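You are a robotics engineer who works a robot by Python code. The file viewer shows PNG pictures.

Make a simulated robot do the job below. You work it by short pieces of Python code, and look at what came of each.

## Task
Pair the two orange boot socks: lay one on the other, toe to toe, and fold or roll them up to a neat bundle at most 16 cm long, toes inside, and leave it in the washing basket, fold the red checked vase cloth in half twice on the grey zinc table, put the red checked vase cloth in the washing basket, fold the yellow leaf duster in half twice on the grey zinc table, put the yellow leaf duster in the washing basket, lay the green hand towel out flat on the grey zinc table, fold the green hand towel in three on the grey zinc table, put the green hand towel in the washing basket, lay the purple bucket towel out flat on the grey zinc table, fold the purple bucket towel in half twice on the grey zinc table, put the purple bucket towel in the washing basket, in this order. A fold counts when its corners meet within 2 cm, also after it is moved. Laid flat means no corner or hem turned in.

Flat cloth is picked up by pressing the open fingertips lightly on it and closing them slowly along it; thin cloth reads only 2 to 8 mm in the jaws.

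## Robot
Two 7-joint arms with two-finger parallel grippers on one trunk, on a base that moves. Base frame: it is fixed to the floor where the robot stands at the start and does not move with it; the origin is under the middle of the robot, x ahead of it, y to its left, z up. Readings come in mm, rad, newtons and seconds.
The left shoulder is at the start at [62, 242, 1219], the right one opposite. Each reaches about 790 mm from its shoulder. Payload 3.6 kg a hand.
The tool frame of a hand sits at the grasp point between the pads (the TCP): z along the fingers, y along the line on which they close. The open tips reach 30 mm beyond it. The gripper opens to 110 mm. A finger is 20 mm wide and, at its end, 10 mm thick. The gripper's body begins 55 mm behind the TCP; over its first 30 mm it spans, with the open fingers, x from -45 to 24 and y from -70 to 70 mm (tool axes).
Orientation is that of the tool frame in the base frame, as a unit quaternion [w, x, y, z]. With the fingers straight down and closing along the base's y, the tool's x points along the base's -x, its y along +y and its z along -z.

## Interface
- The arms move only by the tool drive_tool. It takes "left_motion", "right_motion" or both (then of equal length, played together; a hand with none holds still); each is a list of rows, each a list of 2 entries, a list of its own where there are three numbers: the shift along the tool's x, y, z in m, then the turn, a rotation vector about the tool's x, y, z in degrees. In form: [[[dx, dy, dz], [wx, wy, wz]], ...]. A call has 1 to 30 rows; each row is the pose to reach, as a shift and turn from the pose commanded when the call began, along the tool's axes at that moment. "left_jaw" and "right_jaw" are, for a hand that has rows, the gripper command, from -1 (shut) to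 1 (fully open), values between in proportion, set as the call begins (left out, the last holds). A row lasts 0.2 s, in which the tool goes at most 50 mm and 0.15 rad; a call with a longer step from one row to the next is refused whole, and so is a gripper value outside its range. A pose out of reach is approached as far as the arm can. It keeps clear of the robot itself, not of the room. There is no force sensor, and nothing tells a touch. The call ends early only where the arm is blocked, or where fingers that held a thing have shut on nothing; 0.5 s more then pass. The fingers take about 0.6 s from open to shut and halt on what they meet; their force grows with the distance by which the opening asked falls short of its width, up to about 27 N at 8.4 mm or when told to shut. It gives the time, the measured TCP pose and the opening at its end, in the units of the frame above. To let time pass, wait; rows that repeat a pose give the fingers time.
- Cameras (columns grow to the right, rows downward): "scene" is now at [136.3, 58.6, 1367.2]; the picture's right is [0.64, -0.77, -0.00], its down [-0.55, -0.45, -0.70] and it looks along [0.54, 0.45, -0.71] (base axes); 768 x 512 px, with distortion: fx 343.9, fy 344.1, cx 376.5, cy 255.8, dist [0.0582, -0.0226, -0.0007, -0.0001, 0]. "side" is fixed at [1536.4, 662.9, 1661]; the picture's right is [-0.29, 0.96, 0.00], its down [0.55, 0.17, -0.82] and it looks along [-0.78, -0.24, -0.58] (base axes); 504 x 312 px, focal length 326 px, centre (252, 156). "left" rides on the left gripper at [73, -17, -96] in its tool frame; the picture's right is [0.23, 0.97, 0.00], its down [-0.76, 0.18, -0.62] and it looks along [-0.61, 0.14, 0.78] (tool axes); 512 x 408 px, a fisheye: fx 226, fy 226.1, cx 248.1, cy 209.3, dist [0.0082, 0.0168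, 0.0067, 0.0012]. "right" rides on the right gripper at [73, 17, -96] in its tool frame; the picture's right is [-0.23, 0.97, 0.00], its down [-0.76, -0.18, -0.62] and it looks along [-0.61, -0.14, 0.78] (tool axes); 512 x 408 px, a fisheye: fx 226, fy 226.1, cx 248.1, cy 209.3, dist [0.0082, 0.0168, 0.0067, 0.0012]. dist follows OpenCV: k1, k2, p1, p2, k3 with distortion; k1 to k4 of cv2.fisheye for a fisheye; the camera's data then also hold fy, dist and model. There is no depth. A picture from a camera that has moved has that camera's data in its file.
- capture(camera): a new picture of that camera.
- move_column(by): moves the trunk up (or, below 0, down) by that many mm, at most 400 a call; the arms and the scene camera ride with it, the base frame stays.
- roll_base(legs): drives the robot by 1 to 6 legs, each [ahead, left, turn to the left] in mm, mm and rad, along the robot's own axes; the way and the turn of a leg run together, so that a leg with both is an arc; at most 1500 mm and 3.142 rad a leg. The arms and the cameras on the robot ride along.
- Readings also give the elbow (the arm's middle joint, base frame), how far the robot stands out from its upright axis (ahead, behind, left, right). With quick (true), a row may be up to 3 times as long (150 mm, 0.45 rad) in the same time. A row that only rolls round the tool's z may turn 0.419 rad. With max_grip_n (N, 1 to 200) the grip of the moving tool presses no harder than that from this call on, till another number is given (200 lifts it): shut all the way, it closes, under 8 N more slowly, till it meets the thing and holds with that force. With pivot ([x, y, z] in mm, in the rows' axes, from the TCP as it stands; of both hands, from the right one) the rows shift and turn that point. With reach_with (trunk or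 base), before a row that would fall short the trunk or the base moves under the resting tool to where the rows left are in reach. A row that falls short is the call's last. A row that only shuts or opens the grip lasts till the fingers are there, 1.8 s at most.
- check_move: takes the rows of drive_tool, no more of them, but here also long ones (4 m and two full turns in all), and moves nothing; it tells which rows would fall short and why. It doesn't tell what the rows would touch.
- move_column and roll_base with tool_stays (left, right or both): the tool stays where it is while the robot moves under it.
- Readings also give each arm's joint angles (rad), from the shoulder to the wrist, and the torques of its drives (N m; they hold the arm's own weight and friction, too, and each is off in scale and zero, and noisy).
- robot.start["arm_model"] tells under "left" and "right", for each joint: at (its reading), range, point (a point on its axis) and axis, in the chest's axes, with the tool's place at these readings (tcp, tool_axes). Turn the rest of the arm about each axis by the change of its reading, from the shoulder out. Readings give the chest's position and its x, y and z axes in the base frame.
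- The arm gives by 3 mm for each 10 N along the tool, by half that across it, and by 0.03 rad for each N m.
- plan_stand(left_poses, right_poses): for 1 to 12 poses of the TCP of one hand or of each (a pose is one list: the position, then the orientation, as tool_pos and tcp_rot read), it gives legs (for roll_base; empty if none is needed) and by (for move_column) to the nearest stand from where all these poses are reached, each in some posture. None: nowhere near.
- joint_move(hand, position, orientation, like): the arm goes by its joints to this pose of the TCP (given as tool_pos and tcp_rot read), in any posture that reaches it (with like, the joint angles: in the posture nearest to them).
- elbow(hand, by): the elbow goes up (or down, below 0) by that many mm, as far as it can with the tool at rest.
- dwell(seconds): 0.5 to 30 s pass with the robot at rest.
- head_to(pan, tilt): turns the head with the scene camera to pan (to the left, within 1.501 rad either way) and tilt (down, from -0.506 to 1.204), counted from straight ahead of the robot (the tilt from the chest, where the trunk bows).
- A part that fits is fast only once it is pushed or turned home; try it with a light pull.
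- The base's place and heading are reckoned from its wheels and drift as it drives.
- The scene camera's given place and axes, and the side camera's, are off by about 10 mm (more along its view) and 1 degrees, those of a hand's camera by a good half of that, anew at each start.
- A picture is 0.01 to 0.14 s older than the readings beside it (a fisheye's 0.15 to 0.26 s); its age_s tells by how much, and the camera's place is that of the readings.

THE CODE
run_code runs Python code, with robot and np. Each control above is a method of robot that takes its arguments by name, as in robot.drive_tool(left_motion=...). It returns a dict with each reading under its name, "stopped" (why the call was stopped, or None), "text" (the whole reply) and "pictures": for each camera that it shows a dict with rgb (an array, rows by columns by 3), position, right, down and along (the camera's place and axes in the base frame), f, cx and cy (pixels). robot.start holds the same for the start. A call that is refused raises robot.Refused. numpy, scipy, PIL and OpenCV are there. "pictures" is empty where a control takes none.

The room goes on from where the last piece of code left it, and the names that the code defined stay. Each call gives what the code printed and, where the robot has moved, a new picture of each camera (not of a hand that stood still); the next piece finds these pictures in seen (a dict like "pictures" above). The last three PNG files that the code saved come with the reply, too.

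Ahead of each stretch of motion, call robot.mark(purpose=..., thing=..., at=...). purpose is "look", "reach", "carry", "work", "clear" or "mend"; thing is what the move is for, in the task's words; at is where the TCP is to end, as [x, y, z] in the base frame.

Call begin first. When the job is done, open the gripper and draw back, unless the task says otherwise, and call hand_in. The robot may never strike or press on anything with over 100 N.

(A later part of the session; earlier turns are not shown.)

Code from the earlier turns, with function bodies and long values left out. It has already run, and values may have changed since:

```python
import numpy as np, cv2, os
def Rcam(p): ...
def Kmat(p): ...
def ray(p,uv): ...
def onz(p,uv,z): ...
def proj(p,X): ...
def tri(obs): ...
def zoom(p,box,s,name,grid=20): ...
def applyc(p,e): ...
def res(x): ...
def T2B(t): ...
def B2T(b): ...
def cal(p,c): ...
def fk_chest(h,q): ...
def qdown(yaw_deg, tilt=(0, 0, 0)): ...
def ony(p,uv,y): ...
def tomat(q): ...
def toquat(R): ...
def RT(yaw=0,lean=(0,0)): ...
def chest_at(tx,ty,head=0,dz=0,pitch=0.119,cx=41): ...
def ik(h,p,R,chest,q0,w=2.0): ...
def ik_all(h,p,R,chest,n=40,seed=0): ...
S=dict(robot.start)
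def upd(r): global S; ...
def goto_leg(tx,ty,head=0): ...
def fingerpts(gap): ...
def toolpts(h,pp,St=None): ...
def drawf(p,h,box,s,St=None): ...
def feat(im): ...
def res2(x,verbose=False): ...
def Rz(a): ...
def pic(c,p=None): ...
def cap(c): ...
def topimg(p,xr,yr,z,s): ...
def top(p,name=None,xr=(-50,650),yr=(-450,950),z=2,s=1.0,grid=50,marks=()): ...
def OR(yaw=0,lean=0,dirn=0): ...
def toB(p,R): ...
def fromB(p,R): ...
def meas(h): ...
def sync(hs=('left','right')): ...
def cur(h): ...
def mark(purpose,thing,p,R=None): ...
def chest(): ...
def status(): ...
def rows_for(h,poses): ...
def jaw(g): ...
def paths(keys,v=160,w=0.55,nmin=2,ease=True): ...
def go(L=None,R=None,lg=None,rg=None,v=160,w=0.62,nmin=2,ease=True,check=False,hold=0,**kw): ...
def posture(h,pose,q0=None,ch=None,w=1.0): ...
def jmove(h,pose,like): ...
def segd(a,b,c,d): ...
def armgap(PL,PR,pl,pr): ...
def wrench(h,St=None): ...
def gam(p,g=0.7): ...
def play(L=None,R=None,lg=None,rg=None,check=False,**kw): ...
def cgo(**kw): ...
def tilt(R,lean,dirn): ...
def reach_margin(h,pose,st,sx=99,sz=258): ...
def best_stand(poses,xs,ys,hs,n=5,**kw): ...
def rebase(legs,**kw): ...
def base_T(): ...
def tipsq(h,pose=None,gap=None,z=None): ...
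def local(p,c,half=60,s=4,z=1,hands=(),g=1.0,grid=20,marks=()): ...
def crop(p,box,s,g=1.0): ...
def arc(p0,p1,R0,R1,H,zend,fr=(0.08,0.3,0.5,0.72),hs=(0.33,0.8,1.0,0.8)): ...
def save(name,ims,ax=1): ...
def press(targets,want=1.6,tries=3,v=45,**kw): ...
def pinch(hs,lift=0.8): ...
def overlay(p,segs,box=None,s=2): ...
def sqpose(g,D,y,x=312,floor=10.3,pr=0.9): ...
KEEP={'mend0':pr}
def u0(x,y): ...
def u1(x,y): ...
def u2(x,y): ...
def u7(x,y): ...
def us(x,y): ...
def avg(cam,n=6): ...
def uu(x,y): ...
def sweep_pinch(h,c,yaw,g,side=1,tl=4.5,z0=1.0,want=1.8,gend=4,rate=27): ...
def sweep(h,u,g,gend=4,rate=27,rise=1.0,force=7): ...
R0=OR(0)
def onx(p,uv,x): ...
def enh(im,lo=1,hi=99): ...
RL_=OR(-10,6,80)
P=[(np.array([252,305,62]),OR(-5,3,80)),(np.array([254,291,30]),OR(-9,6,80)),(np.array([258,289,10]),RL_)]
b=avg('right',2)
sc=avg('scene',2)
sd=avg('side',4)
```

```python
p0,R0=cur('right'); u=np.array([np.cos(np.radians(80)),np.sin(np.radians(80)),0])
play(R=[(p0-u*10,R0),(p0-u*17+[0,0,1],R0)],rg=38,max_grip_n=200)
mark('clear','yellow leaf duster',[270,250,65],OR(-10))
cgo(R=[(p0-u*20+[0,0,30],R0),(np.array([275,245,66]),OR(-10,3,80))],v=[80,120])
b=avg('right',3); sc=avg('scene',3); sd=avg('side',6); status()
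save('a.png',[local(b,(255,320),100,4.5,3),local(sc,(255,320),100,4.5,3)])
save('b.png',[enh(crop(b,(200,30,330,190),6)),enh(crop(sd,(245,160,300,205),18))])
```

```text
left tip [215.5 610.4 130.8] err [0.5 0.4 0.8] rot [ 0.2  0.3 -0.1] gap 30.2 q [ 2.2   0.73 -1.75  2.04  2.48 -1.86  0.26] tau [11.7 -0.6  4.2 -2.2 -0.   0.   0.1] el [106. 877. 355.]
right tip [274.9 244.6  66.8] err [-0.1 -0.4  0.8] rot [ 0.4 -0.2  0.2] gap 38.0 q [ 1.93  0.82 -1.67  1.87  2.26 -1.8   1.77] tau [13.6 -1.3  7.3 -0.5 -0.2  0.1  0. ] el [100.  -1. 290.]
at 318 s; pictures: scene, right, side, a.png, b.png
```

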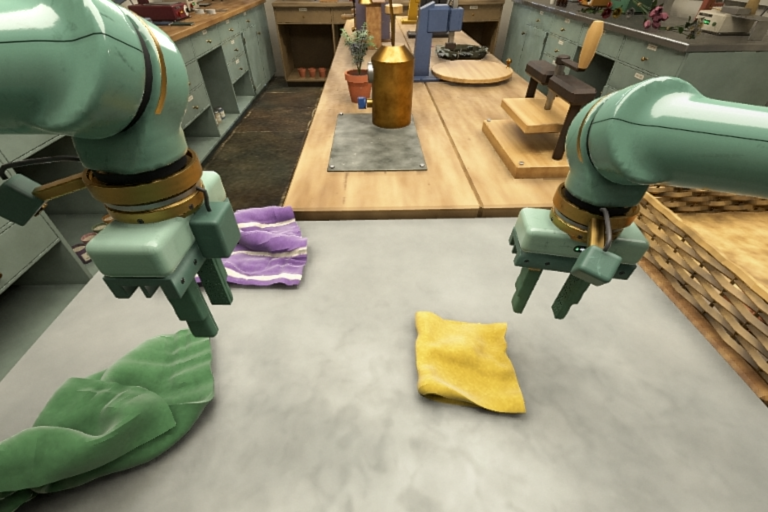

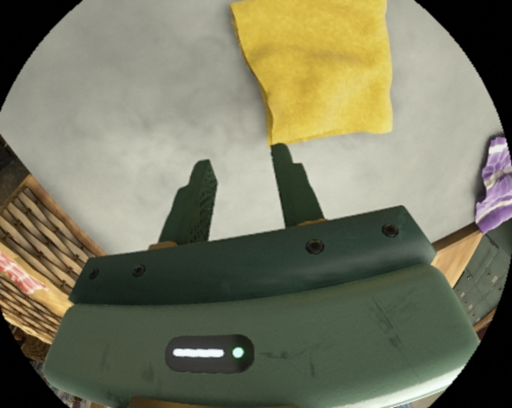

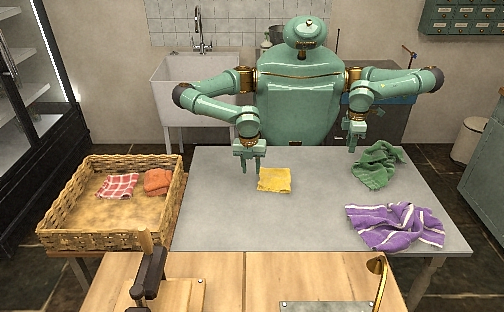

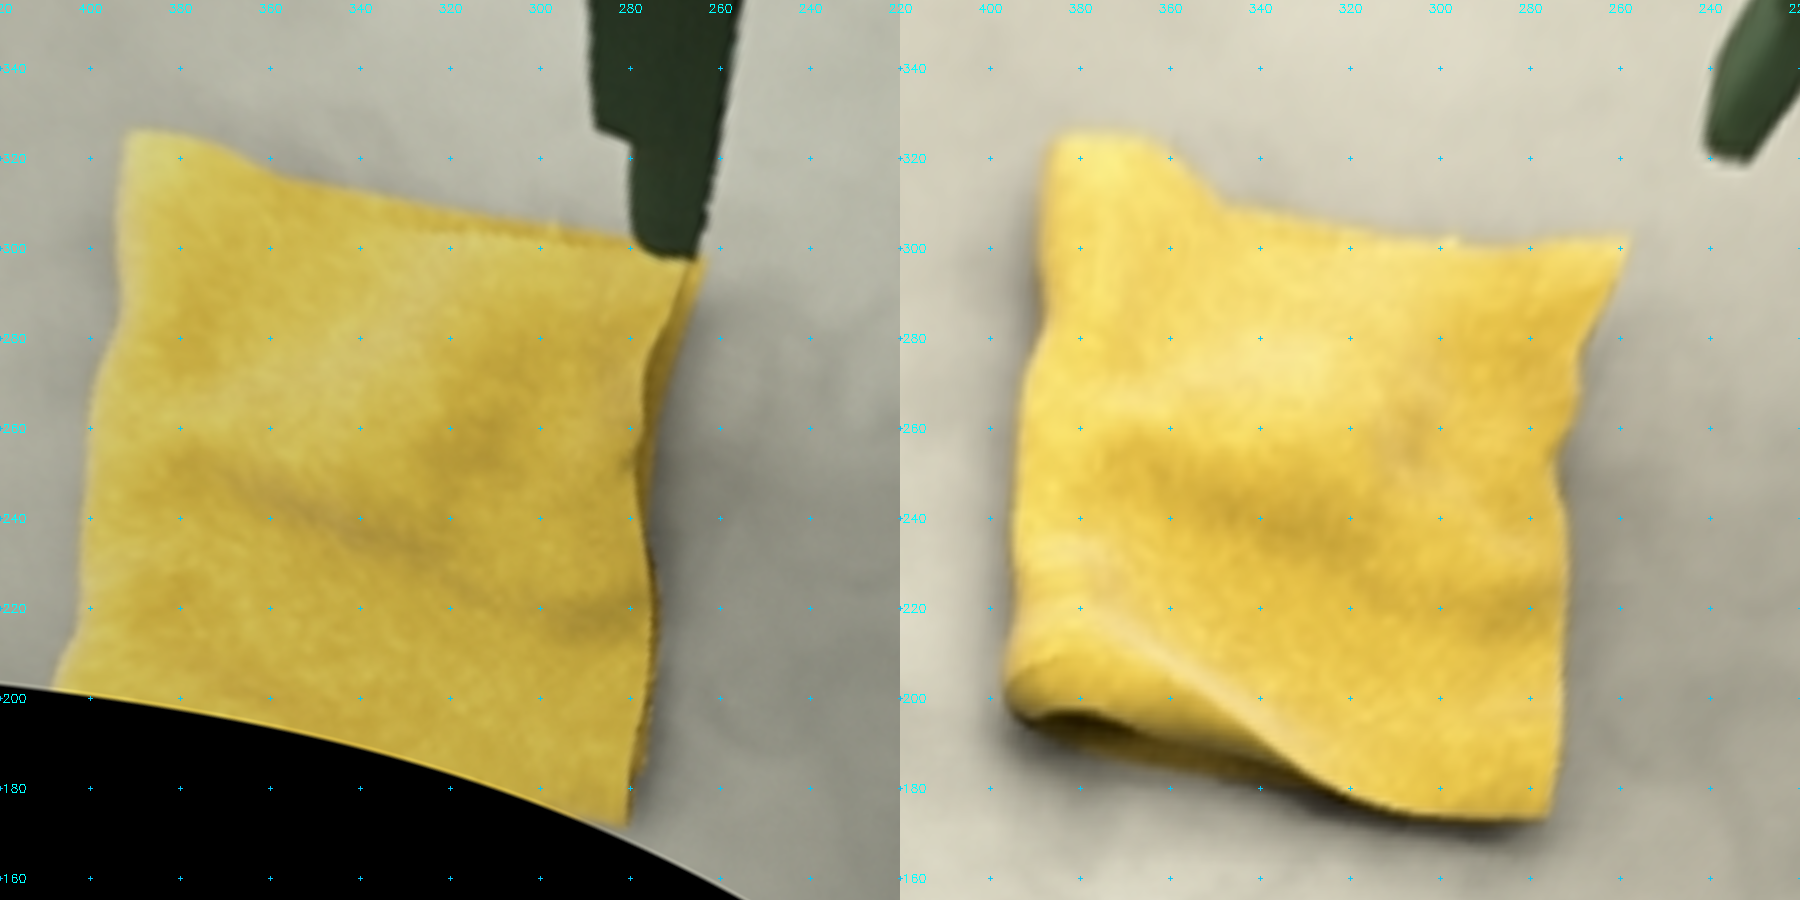

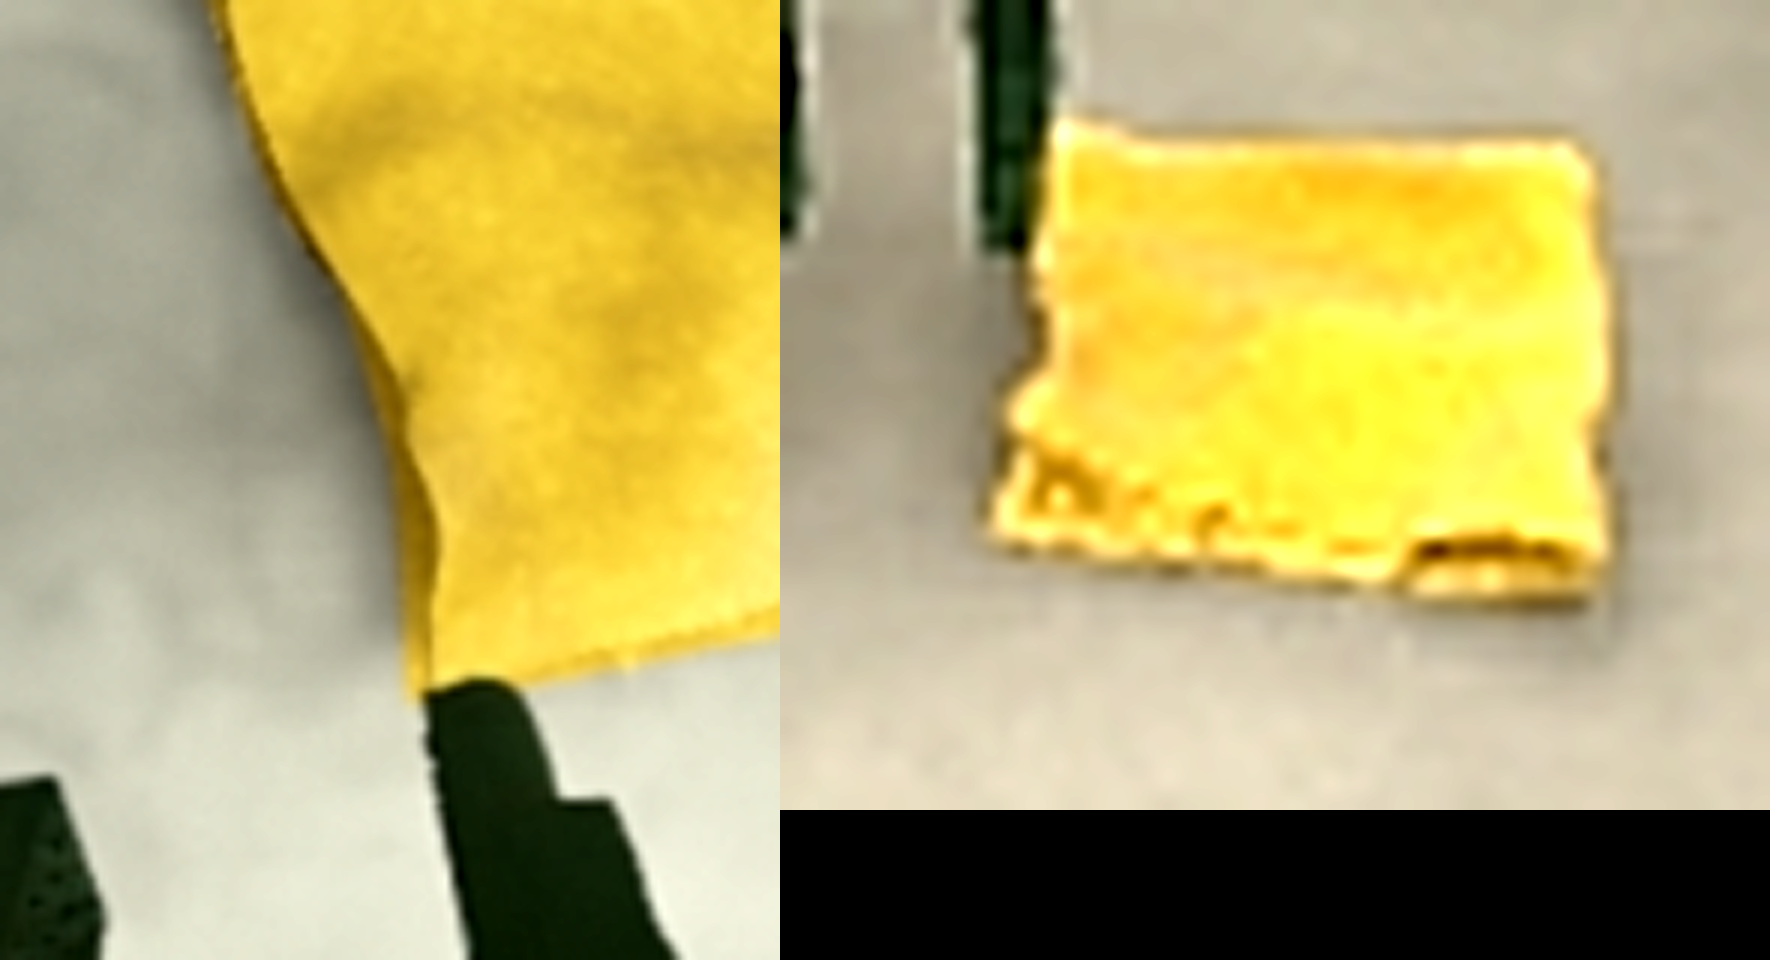

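```python
b=avg('right',8); sc=avg('scene',8); sd=avg('side',10)
def enh2(im,ch=1,lo=2,hi=98):
    g=im[...,ch].astype(float)*0.6+im[...,0]*0.4; a,b_=np.percentile(g,[lo,hi]); return np.repeat(np.clip((g-a)/(b_-a)*255,0,255).astype(np.uint8)[...,None],3,2)
save('a.png',[enh2(crop(b,(255,105,345,155),14))])
save('b.png',[enh2(crop(sc,(440,305,520,345),14))])
save('c.png',[enh2(crop(sd,(253,176,296,198),28))])
print(tri([(sc,(507.5,322.5)),(sd,(257.6,182.8))]))
```

```text
(array([285.8661389 , 269.63803189,  23.11152975]), [3.312353598809753, 3.3123535988097803])
at 318 s; pictures: a.png, b.png, c.png
```

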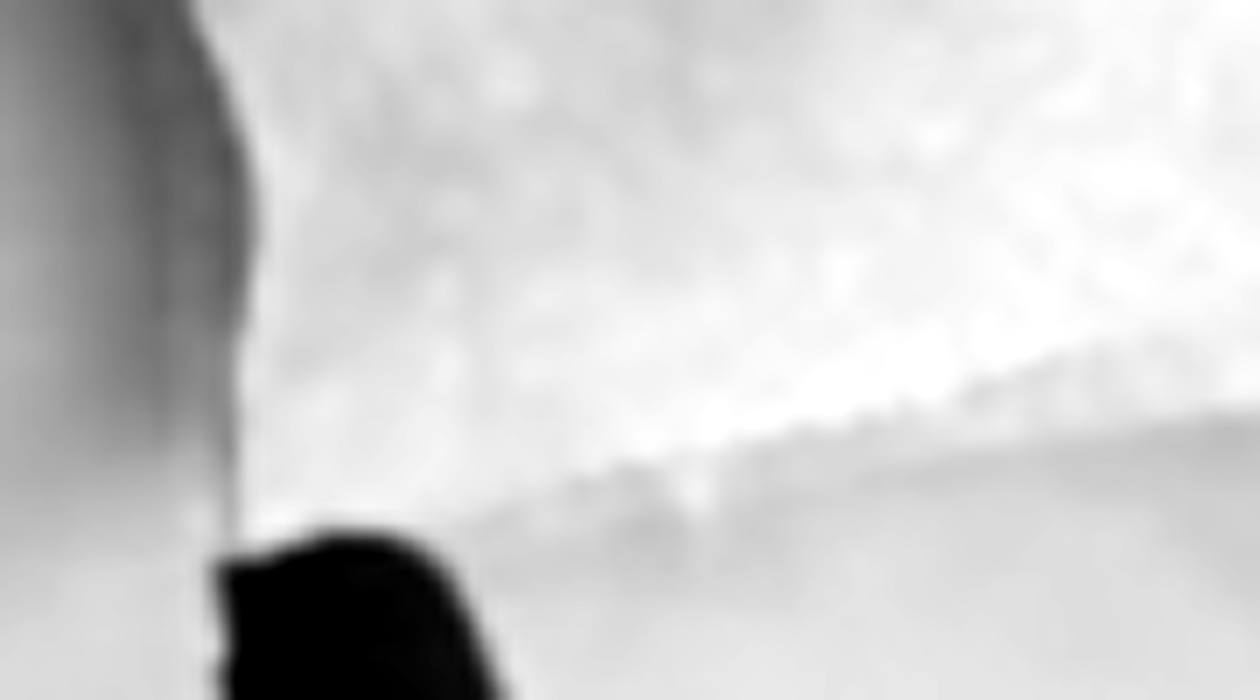

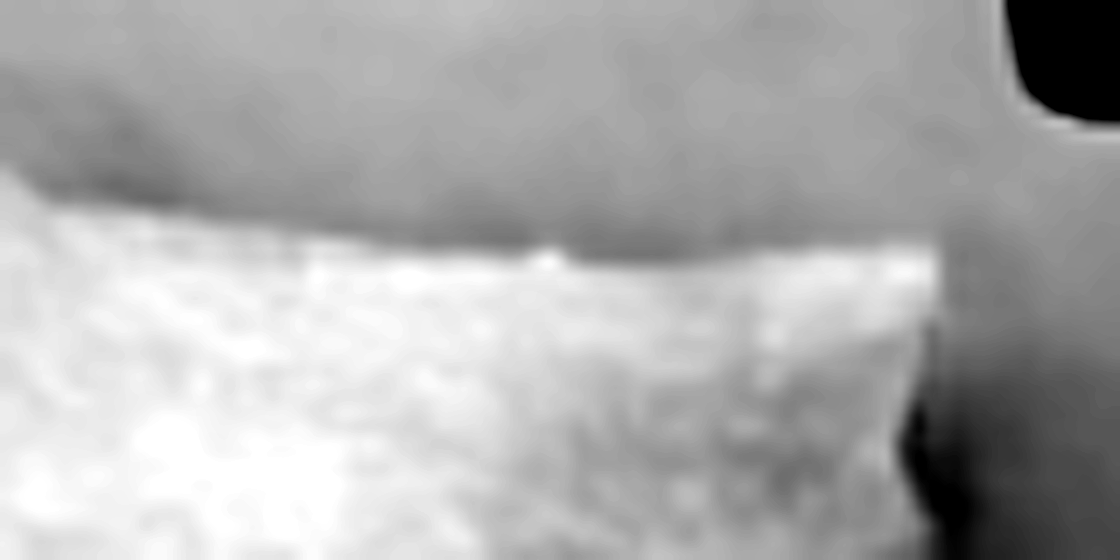

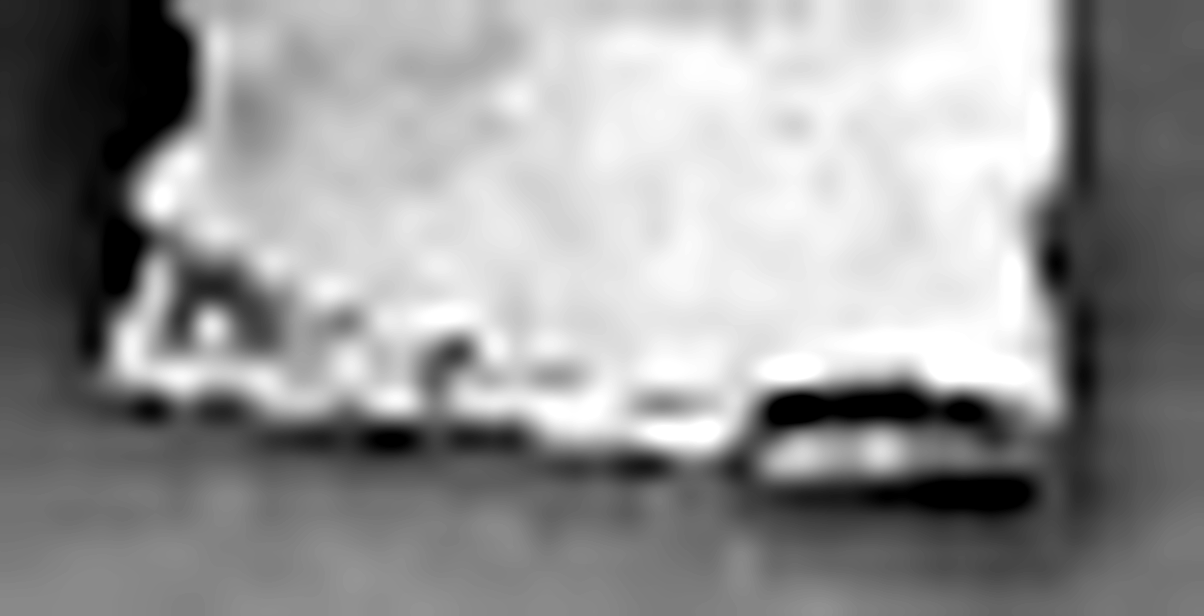

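```python
LK=OR(140,33,140)
mark('look','yellow leaf duster',[328,238,26],LK)
cgo(R=[(np.array([300,225,70]),OR(70,12,110)),(np.array([325,232,42]),OR(132,30,136)),(np.array([328,238,26]),LK)],rg=80,v=[160,160,80],w=0.72)
b=avg('right',5); sc=avg('scene',3); status(); print(b['position'])
save('a.png',[np.ascontiguousarray(crop(b,(160,120,330,240),9)[::-1,::-1])])
```

```text
left tip [215.5 610.4 130.8] err [0.5 0.4 0.8] rot [ 0.2  0.3 -0.1] gap 30.2 q [ 2.2   0.73 -1.75  2.04  2.48 -1.86  0.26] tau [11.1  0.   4.4 -2.5 -0.   0.   0. ] el [106. 877. 355.]
right tip [328.3 237.7  26.5] err [ 0.3 -0.3  0.5] rot [ 0.3 -0.   0.1] gap 79.8 q [ 1.52  0.53 -1.16  1.    2.71 -2.44 -0.99] tau [16.3  1.3  6.3  1.5  0.2  0.3  0. ] el [144.  73. 194.]
[410.82143676 142.87502797  97.43873691]
at 323 s; pictures: scene, right, side, a.png
```

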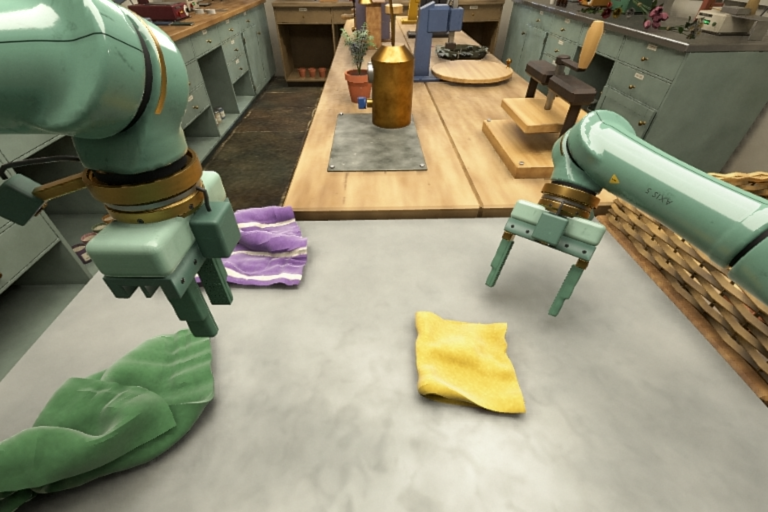

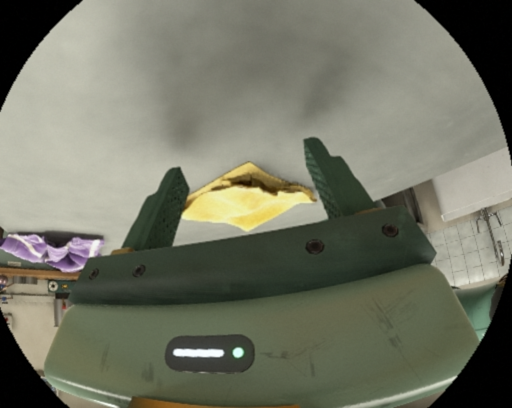

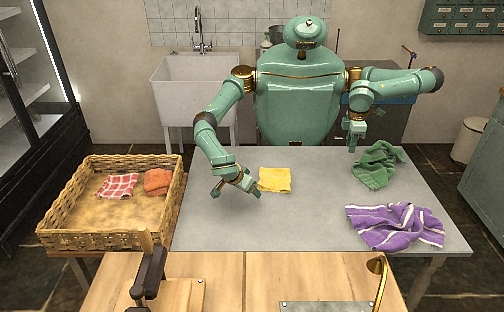

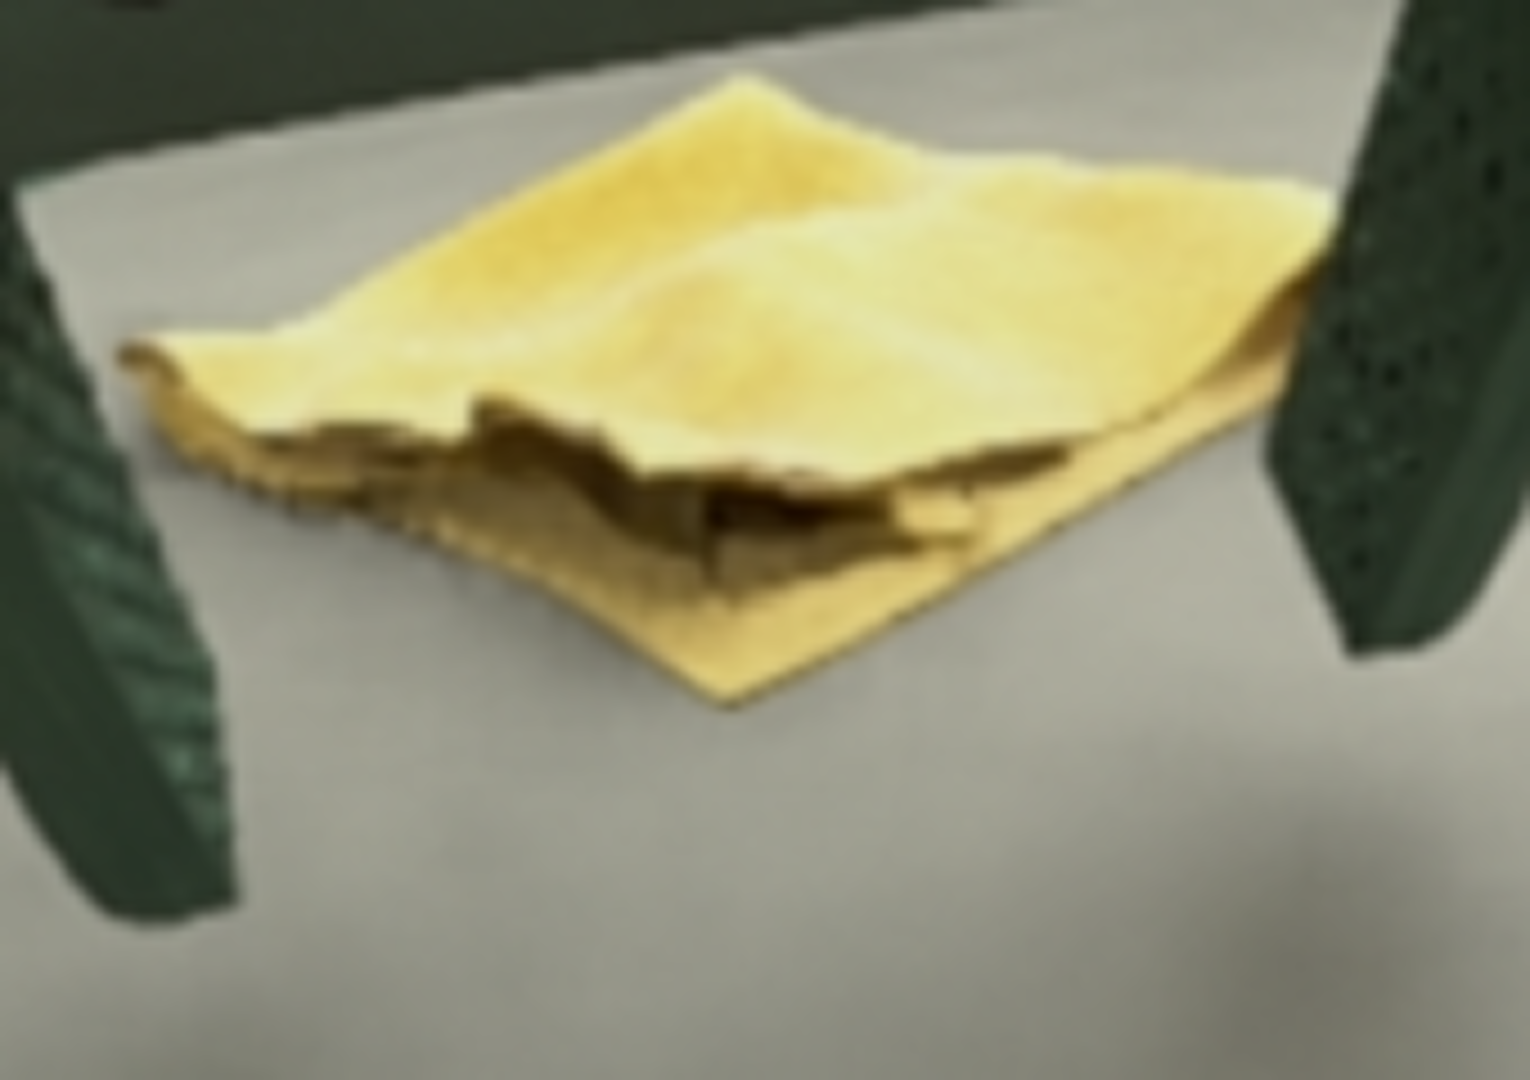

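```python
u=np.array([np.cos(np.radians(81)),np.sin(np.radians(81)),0]); RP=OR(171,3.5,81)
c=np.array([250,285,0.])
mark('mend','yellow leaf duster',c+u*13+[0,0,5],RP)
cgo(R=[(np.array([300,250,52]),OR(155,18,135)),(np.array([256,279,48]),OR(170,5,90)),(np.r_[c[:2],30],RP)],rg=32,v=[150,150,80],w=0.7)
b=cap('right'); status()
save('a.png',[local(b,(255,300),70,6,5,hands=('right',))])
```

```text
left tip [215.5 610.4 130.8] err [0.5 0.4 0.8] rot [ 0.2  0.3 -0.1] gap 30.2 q [ 2.2   0.73 -1.75  2.04  2.48 -1.85  0.26] tau [11.5 -0.1  4.  -2.2  0.   0.1  0.1] el [106. 878. 356.]
right tip [250.2 285.   30.1] err [0.2 0.  0.1] rot [0.3 0.  0.2] gap 32.2 q [ 1.34  0.67 -1.04  1.96  2.22 -2.35 -0.96] tau [12.6  0.9  7.3  0.8 -0.2  0.1 -0. ] el [109.  34. 160.]
at 325 s; pictures: scene, right, side, a.png
```

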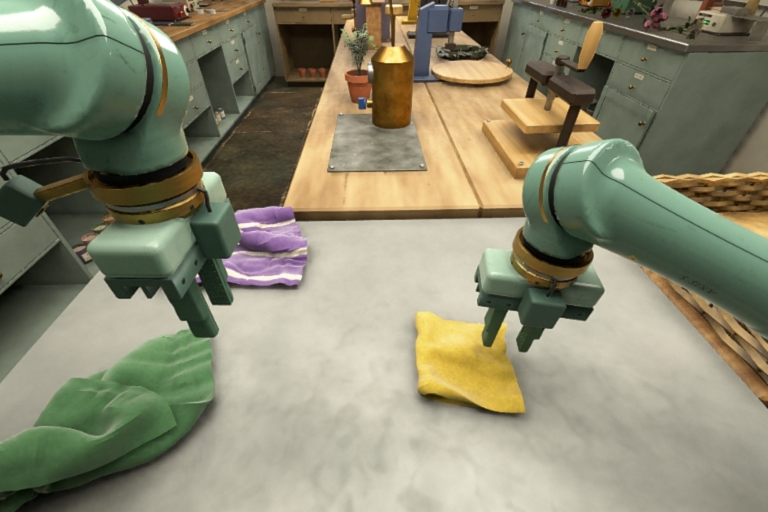

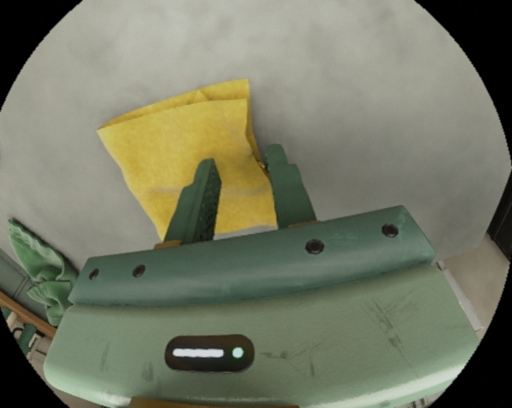

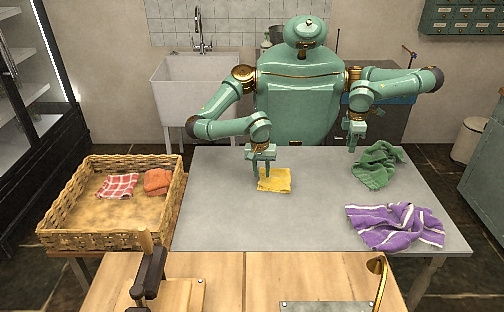

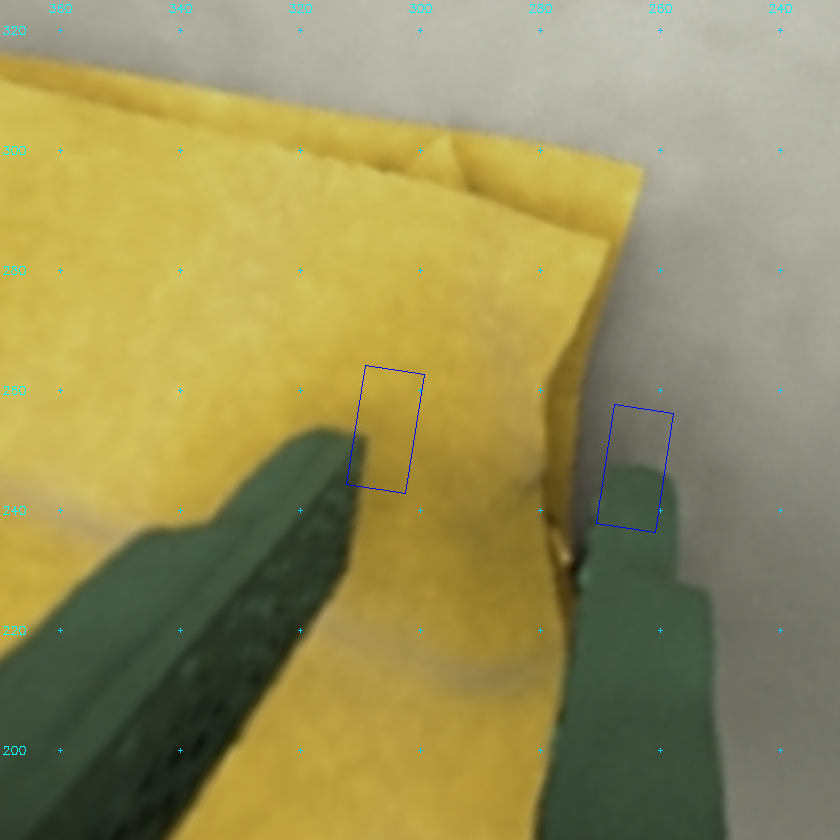

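```python
u=np.array([np.cos(np.radians(84)),np.sin(np.radians(84)),0]); RP=OR(174,2.0,84)
c=np.array([220,287.5,0.])
cgo(R=[(np.r_[c[:2],24],RP)],v=90)
press({'right':(c[:2],2.2,RP)},want=1.4)
p,R=cur('right'); n=8
play(R=[(p+u*13*(i+1)/n,R) for i in range(n)],rg=0,max_grip_n=7); print(S['right_finger_gap'])
p,R=cur('right'); play(R=[(p+[0,0,1],R)],rg=0,max_grip_n=14); print(S['right_finger_gap'])
b0=cap('right')
RV=OR(174)
cgo(R=[(p+u*1+[0,0,25],R),(p+u*14+[8,0,62],RV)],v=[50,70])
b=avg('right',3); sd=avg('side',5); sc=cap('scene'); status()
save('a.png',[crop(b0,(120,20,330,200),4),crop(b,(120,20,330,200),4)])
save('b.png',[crop(sc,(390,260,560,430),4),crop(sd,(245,150,305,205),13)])
```

```text
z {'right': 2.2} give {'right': 1.1}
11.4
10.9
left tip [215.5 610.6 130.8] err [0.5 0.6 0.8] rot [ 0.2  0.3 -0.1] gap 30.2 q [ 2.2   0.73 -1.75  2.04  2.48 -1.85  0.26] tau [11.5 -0.   4.5 -2.2 -0.   0.   0. ] el [106. 878. 356.]
right tip [230.5 313.8  64.4] err [-0.3 -0.5  0.2] rot [ 0.3  0.2 -0.2] gap 10.9 q [ 1.53  0.6  -1.19  1.99  2.38 -2.38 -0.81] tau [12.8  0.   7.   0.1 -0.2  0.  -0. ] el [134.  52. 202.]
at 331 s; pictures: scene, right, side, a.png, b.png
```

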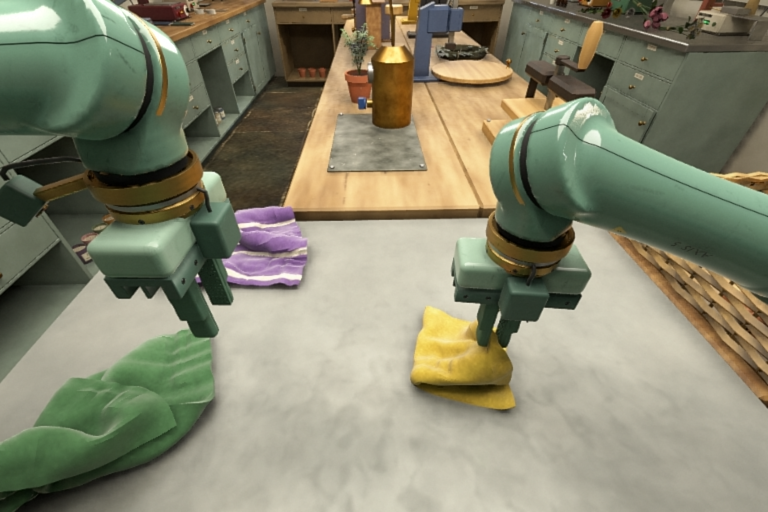

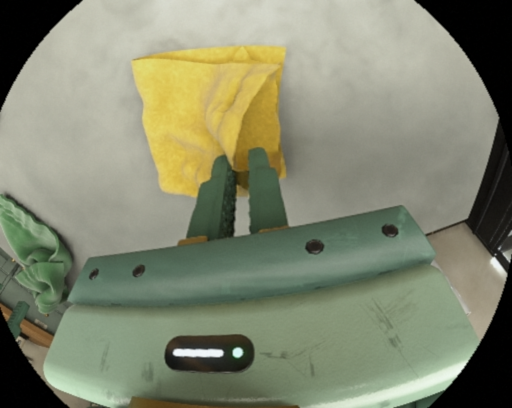

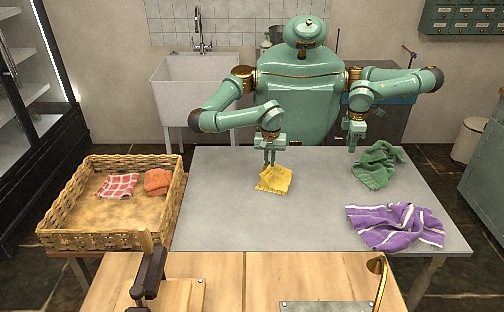

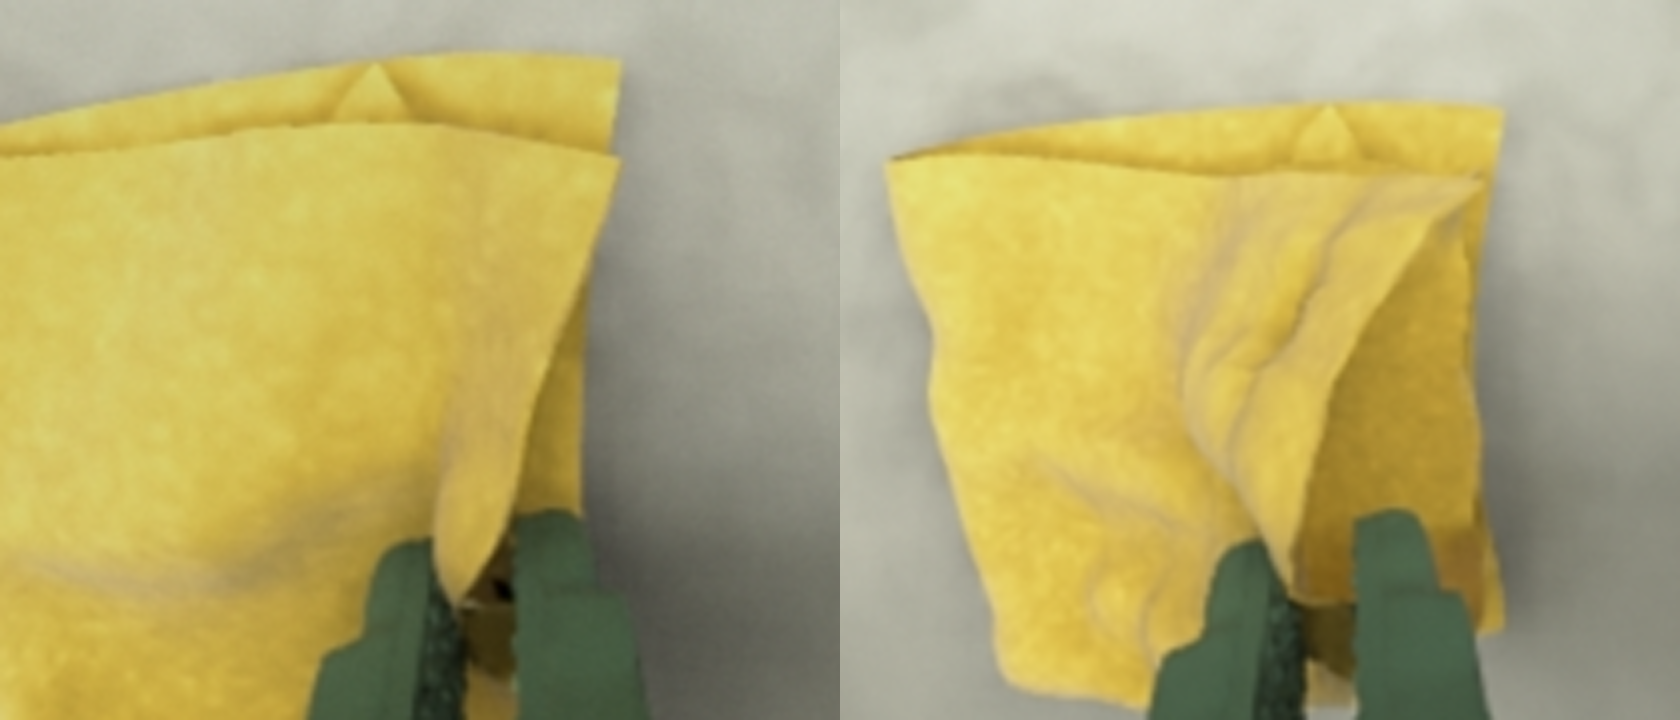

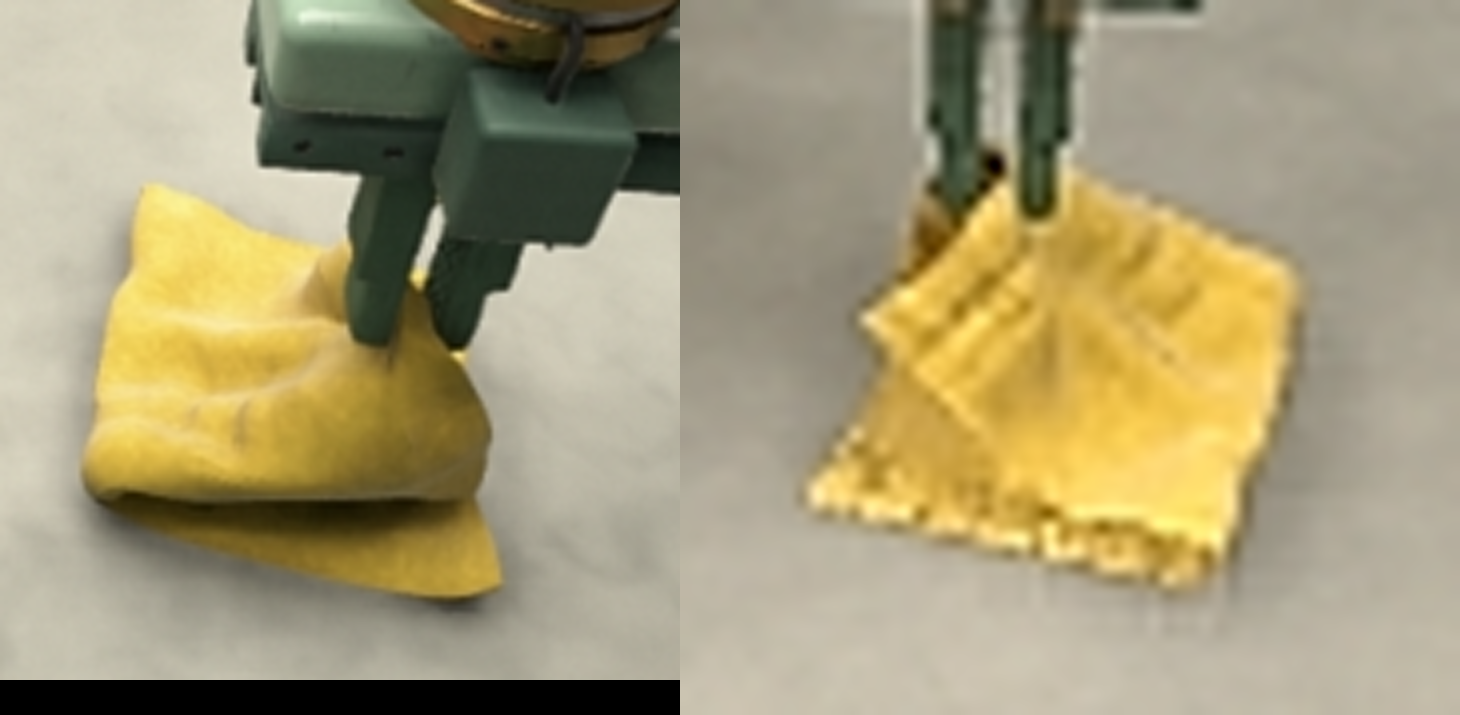

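```python
RV=OR(178)
mark('mend','yellow leaf duster',[240,262,268],RV)
P=[(np.array([234,345,130]),OR(175)),(np.array([238,325,205]),OR(177)),(np.array([240,262,268]),RV)]
t=go(R=P,check=True)
if 'every row' in t:
    cgo(R=P,v=130,rg=0,max_grip_n=24)
b=avg('right',2); sd=avg('side',5); sc=cap('scene'); status()
save('a.png',[crop(b,(120,20,330,220),4)])
save('b.png',[crop(sc,(420,130,720,430),3),crop(sd,(225,100,305,205),9)])
```

```text
check (9 rows): right hand would fall short: row 8, 9 (row 8: joint 5 at its end (1 is at the shoulder); short by 3.0 mm and 0.0 rad; another posture of the arm reaches the last pose; with reach_with the robot looks for a place from which the rows are in reach)
left tip [215.5 610.6 130.8] err [0.5 0.6 0.8] rot [ 0.2  0.3 -0.1] gap 30.2 q [ 2.2   0.73 -1.75  2.04  2.48 -1.85  0.26] tau [11.5 -0.   4.5 -2.2 -0.   0.   0. ] el [106. 878. 356.]
right tip [230.5 313.8  64.4] err [-0.3 -0.5  0.2] rot [ 0.3  0.2 -0.2] gap 10.9 q [ 1.53  0.6  -1.19  1.99  2.38 -2.38 -0.81] tau [12.8  0.   7.   0.1 -0.2  0.  -0. ] el [134.  52. 202.]
at 331 s; pictures: scene, side, a.png, b.png
```

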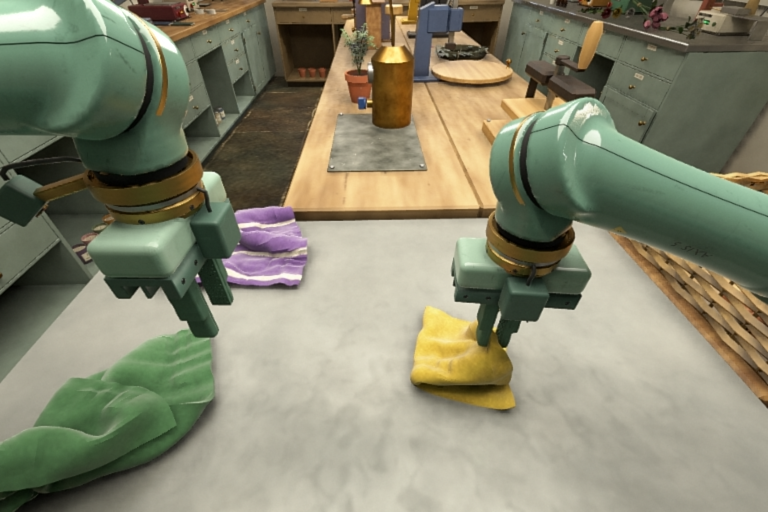

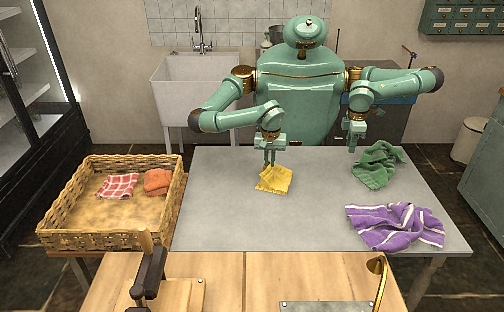

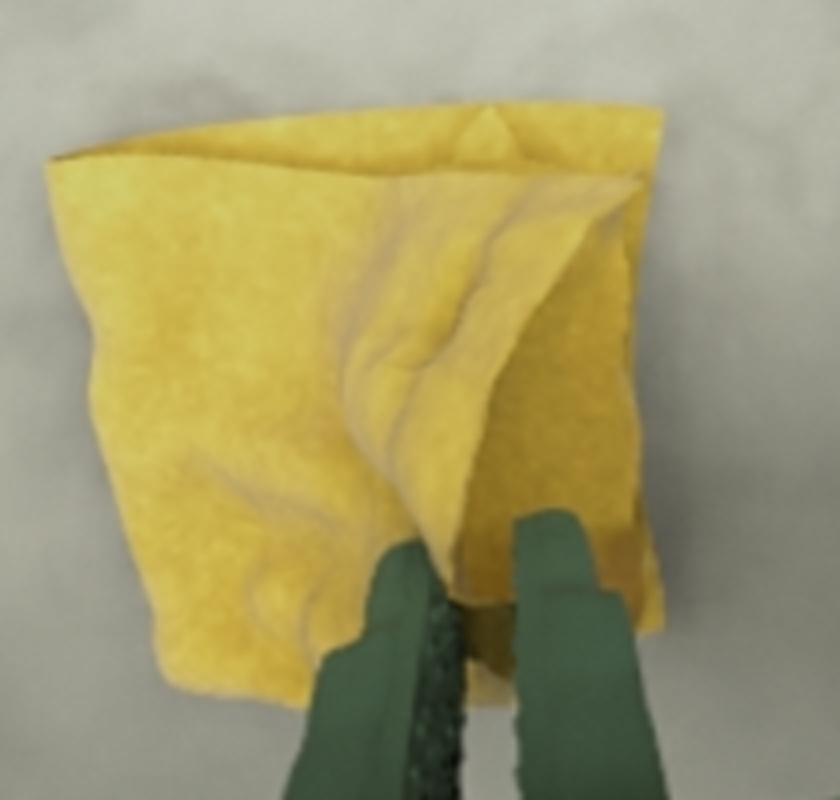

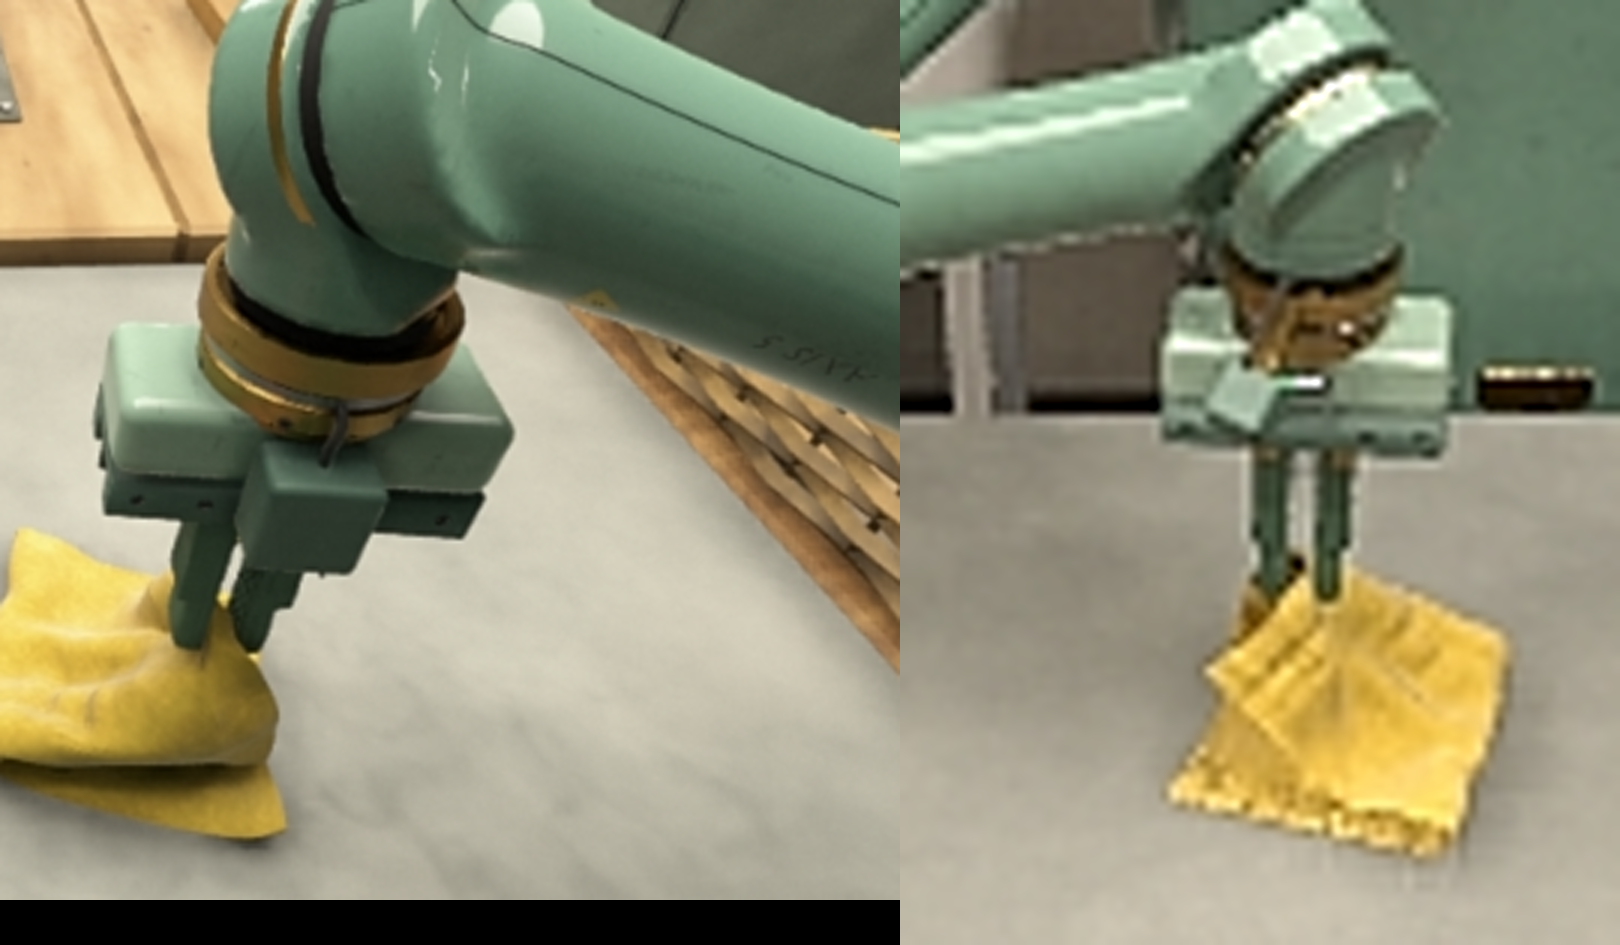

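```python
RV=OR(178,5,60)
P=[(np.array([234,345,130]),OR(175)),(np.array([240,325,205]),OR(177,3,60)),(np.array([248,270,266]),RV)]
cgo(R=P,v=130,rg=0,max_grip_n=24)
b=avg('right',2); sd=avg('side',5); sc=cap('scene'); status()
save('a.png',[crop(b,(120,20,330,220),4)])
save('b.png',[crop(sc,(420,130,720,430),3),crop(sd,(225,100,305,205),9)])
```

```text
left tip [215.3 610.6 131. ] err [0.3 0.6 1. ] rot [ 0.2  0.3 -0.1] gap 30.2 q [ 2.19  0.73 -1.75  2.04  2.48 -1.86  0.26] tau [11.  -0.6  4.2 -2.2 -0.1  0.2  0.1] el [106. 878. 355.]
right tip [248.3 269.5 266.6] err [ 0.3 -0.5  0.6] rot [ 0.1  0.  -0. ] gap 9.9 q [ 2.21  0.7  -1.4   1.72  2.86 -2.36 -1.11] tau [11.8 -2.   6.8 -2.  -0.3  0.   0. ] el [ 98.  28. 371.]
at 335 s; pictures: scene, right, side, a.png, b.png
```

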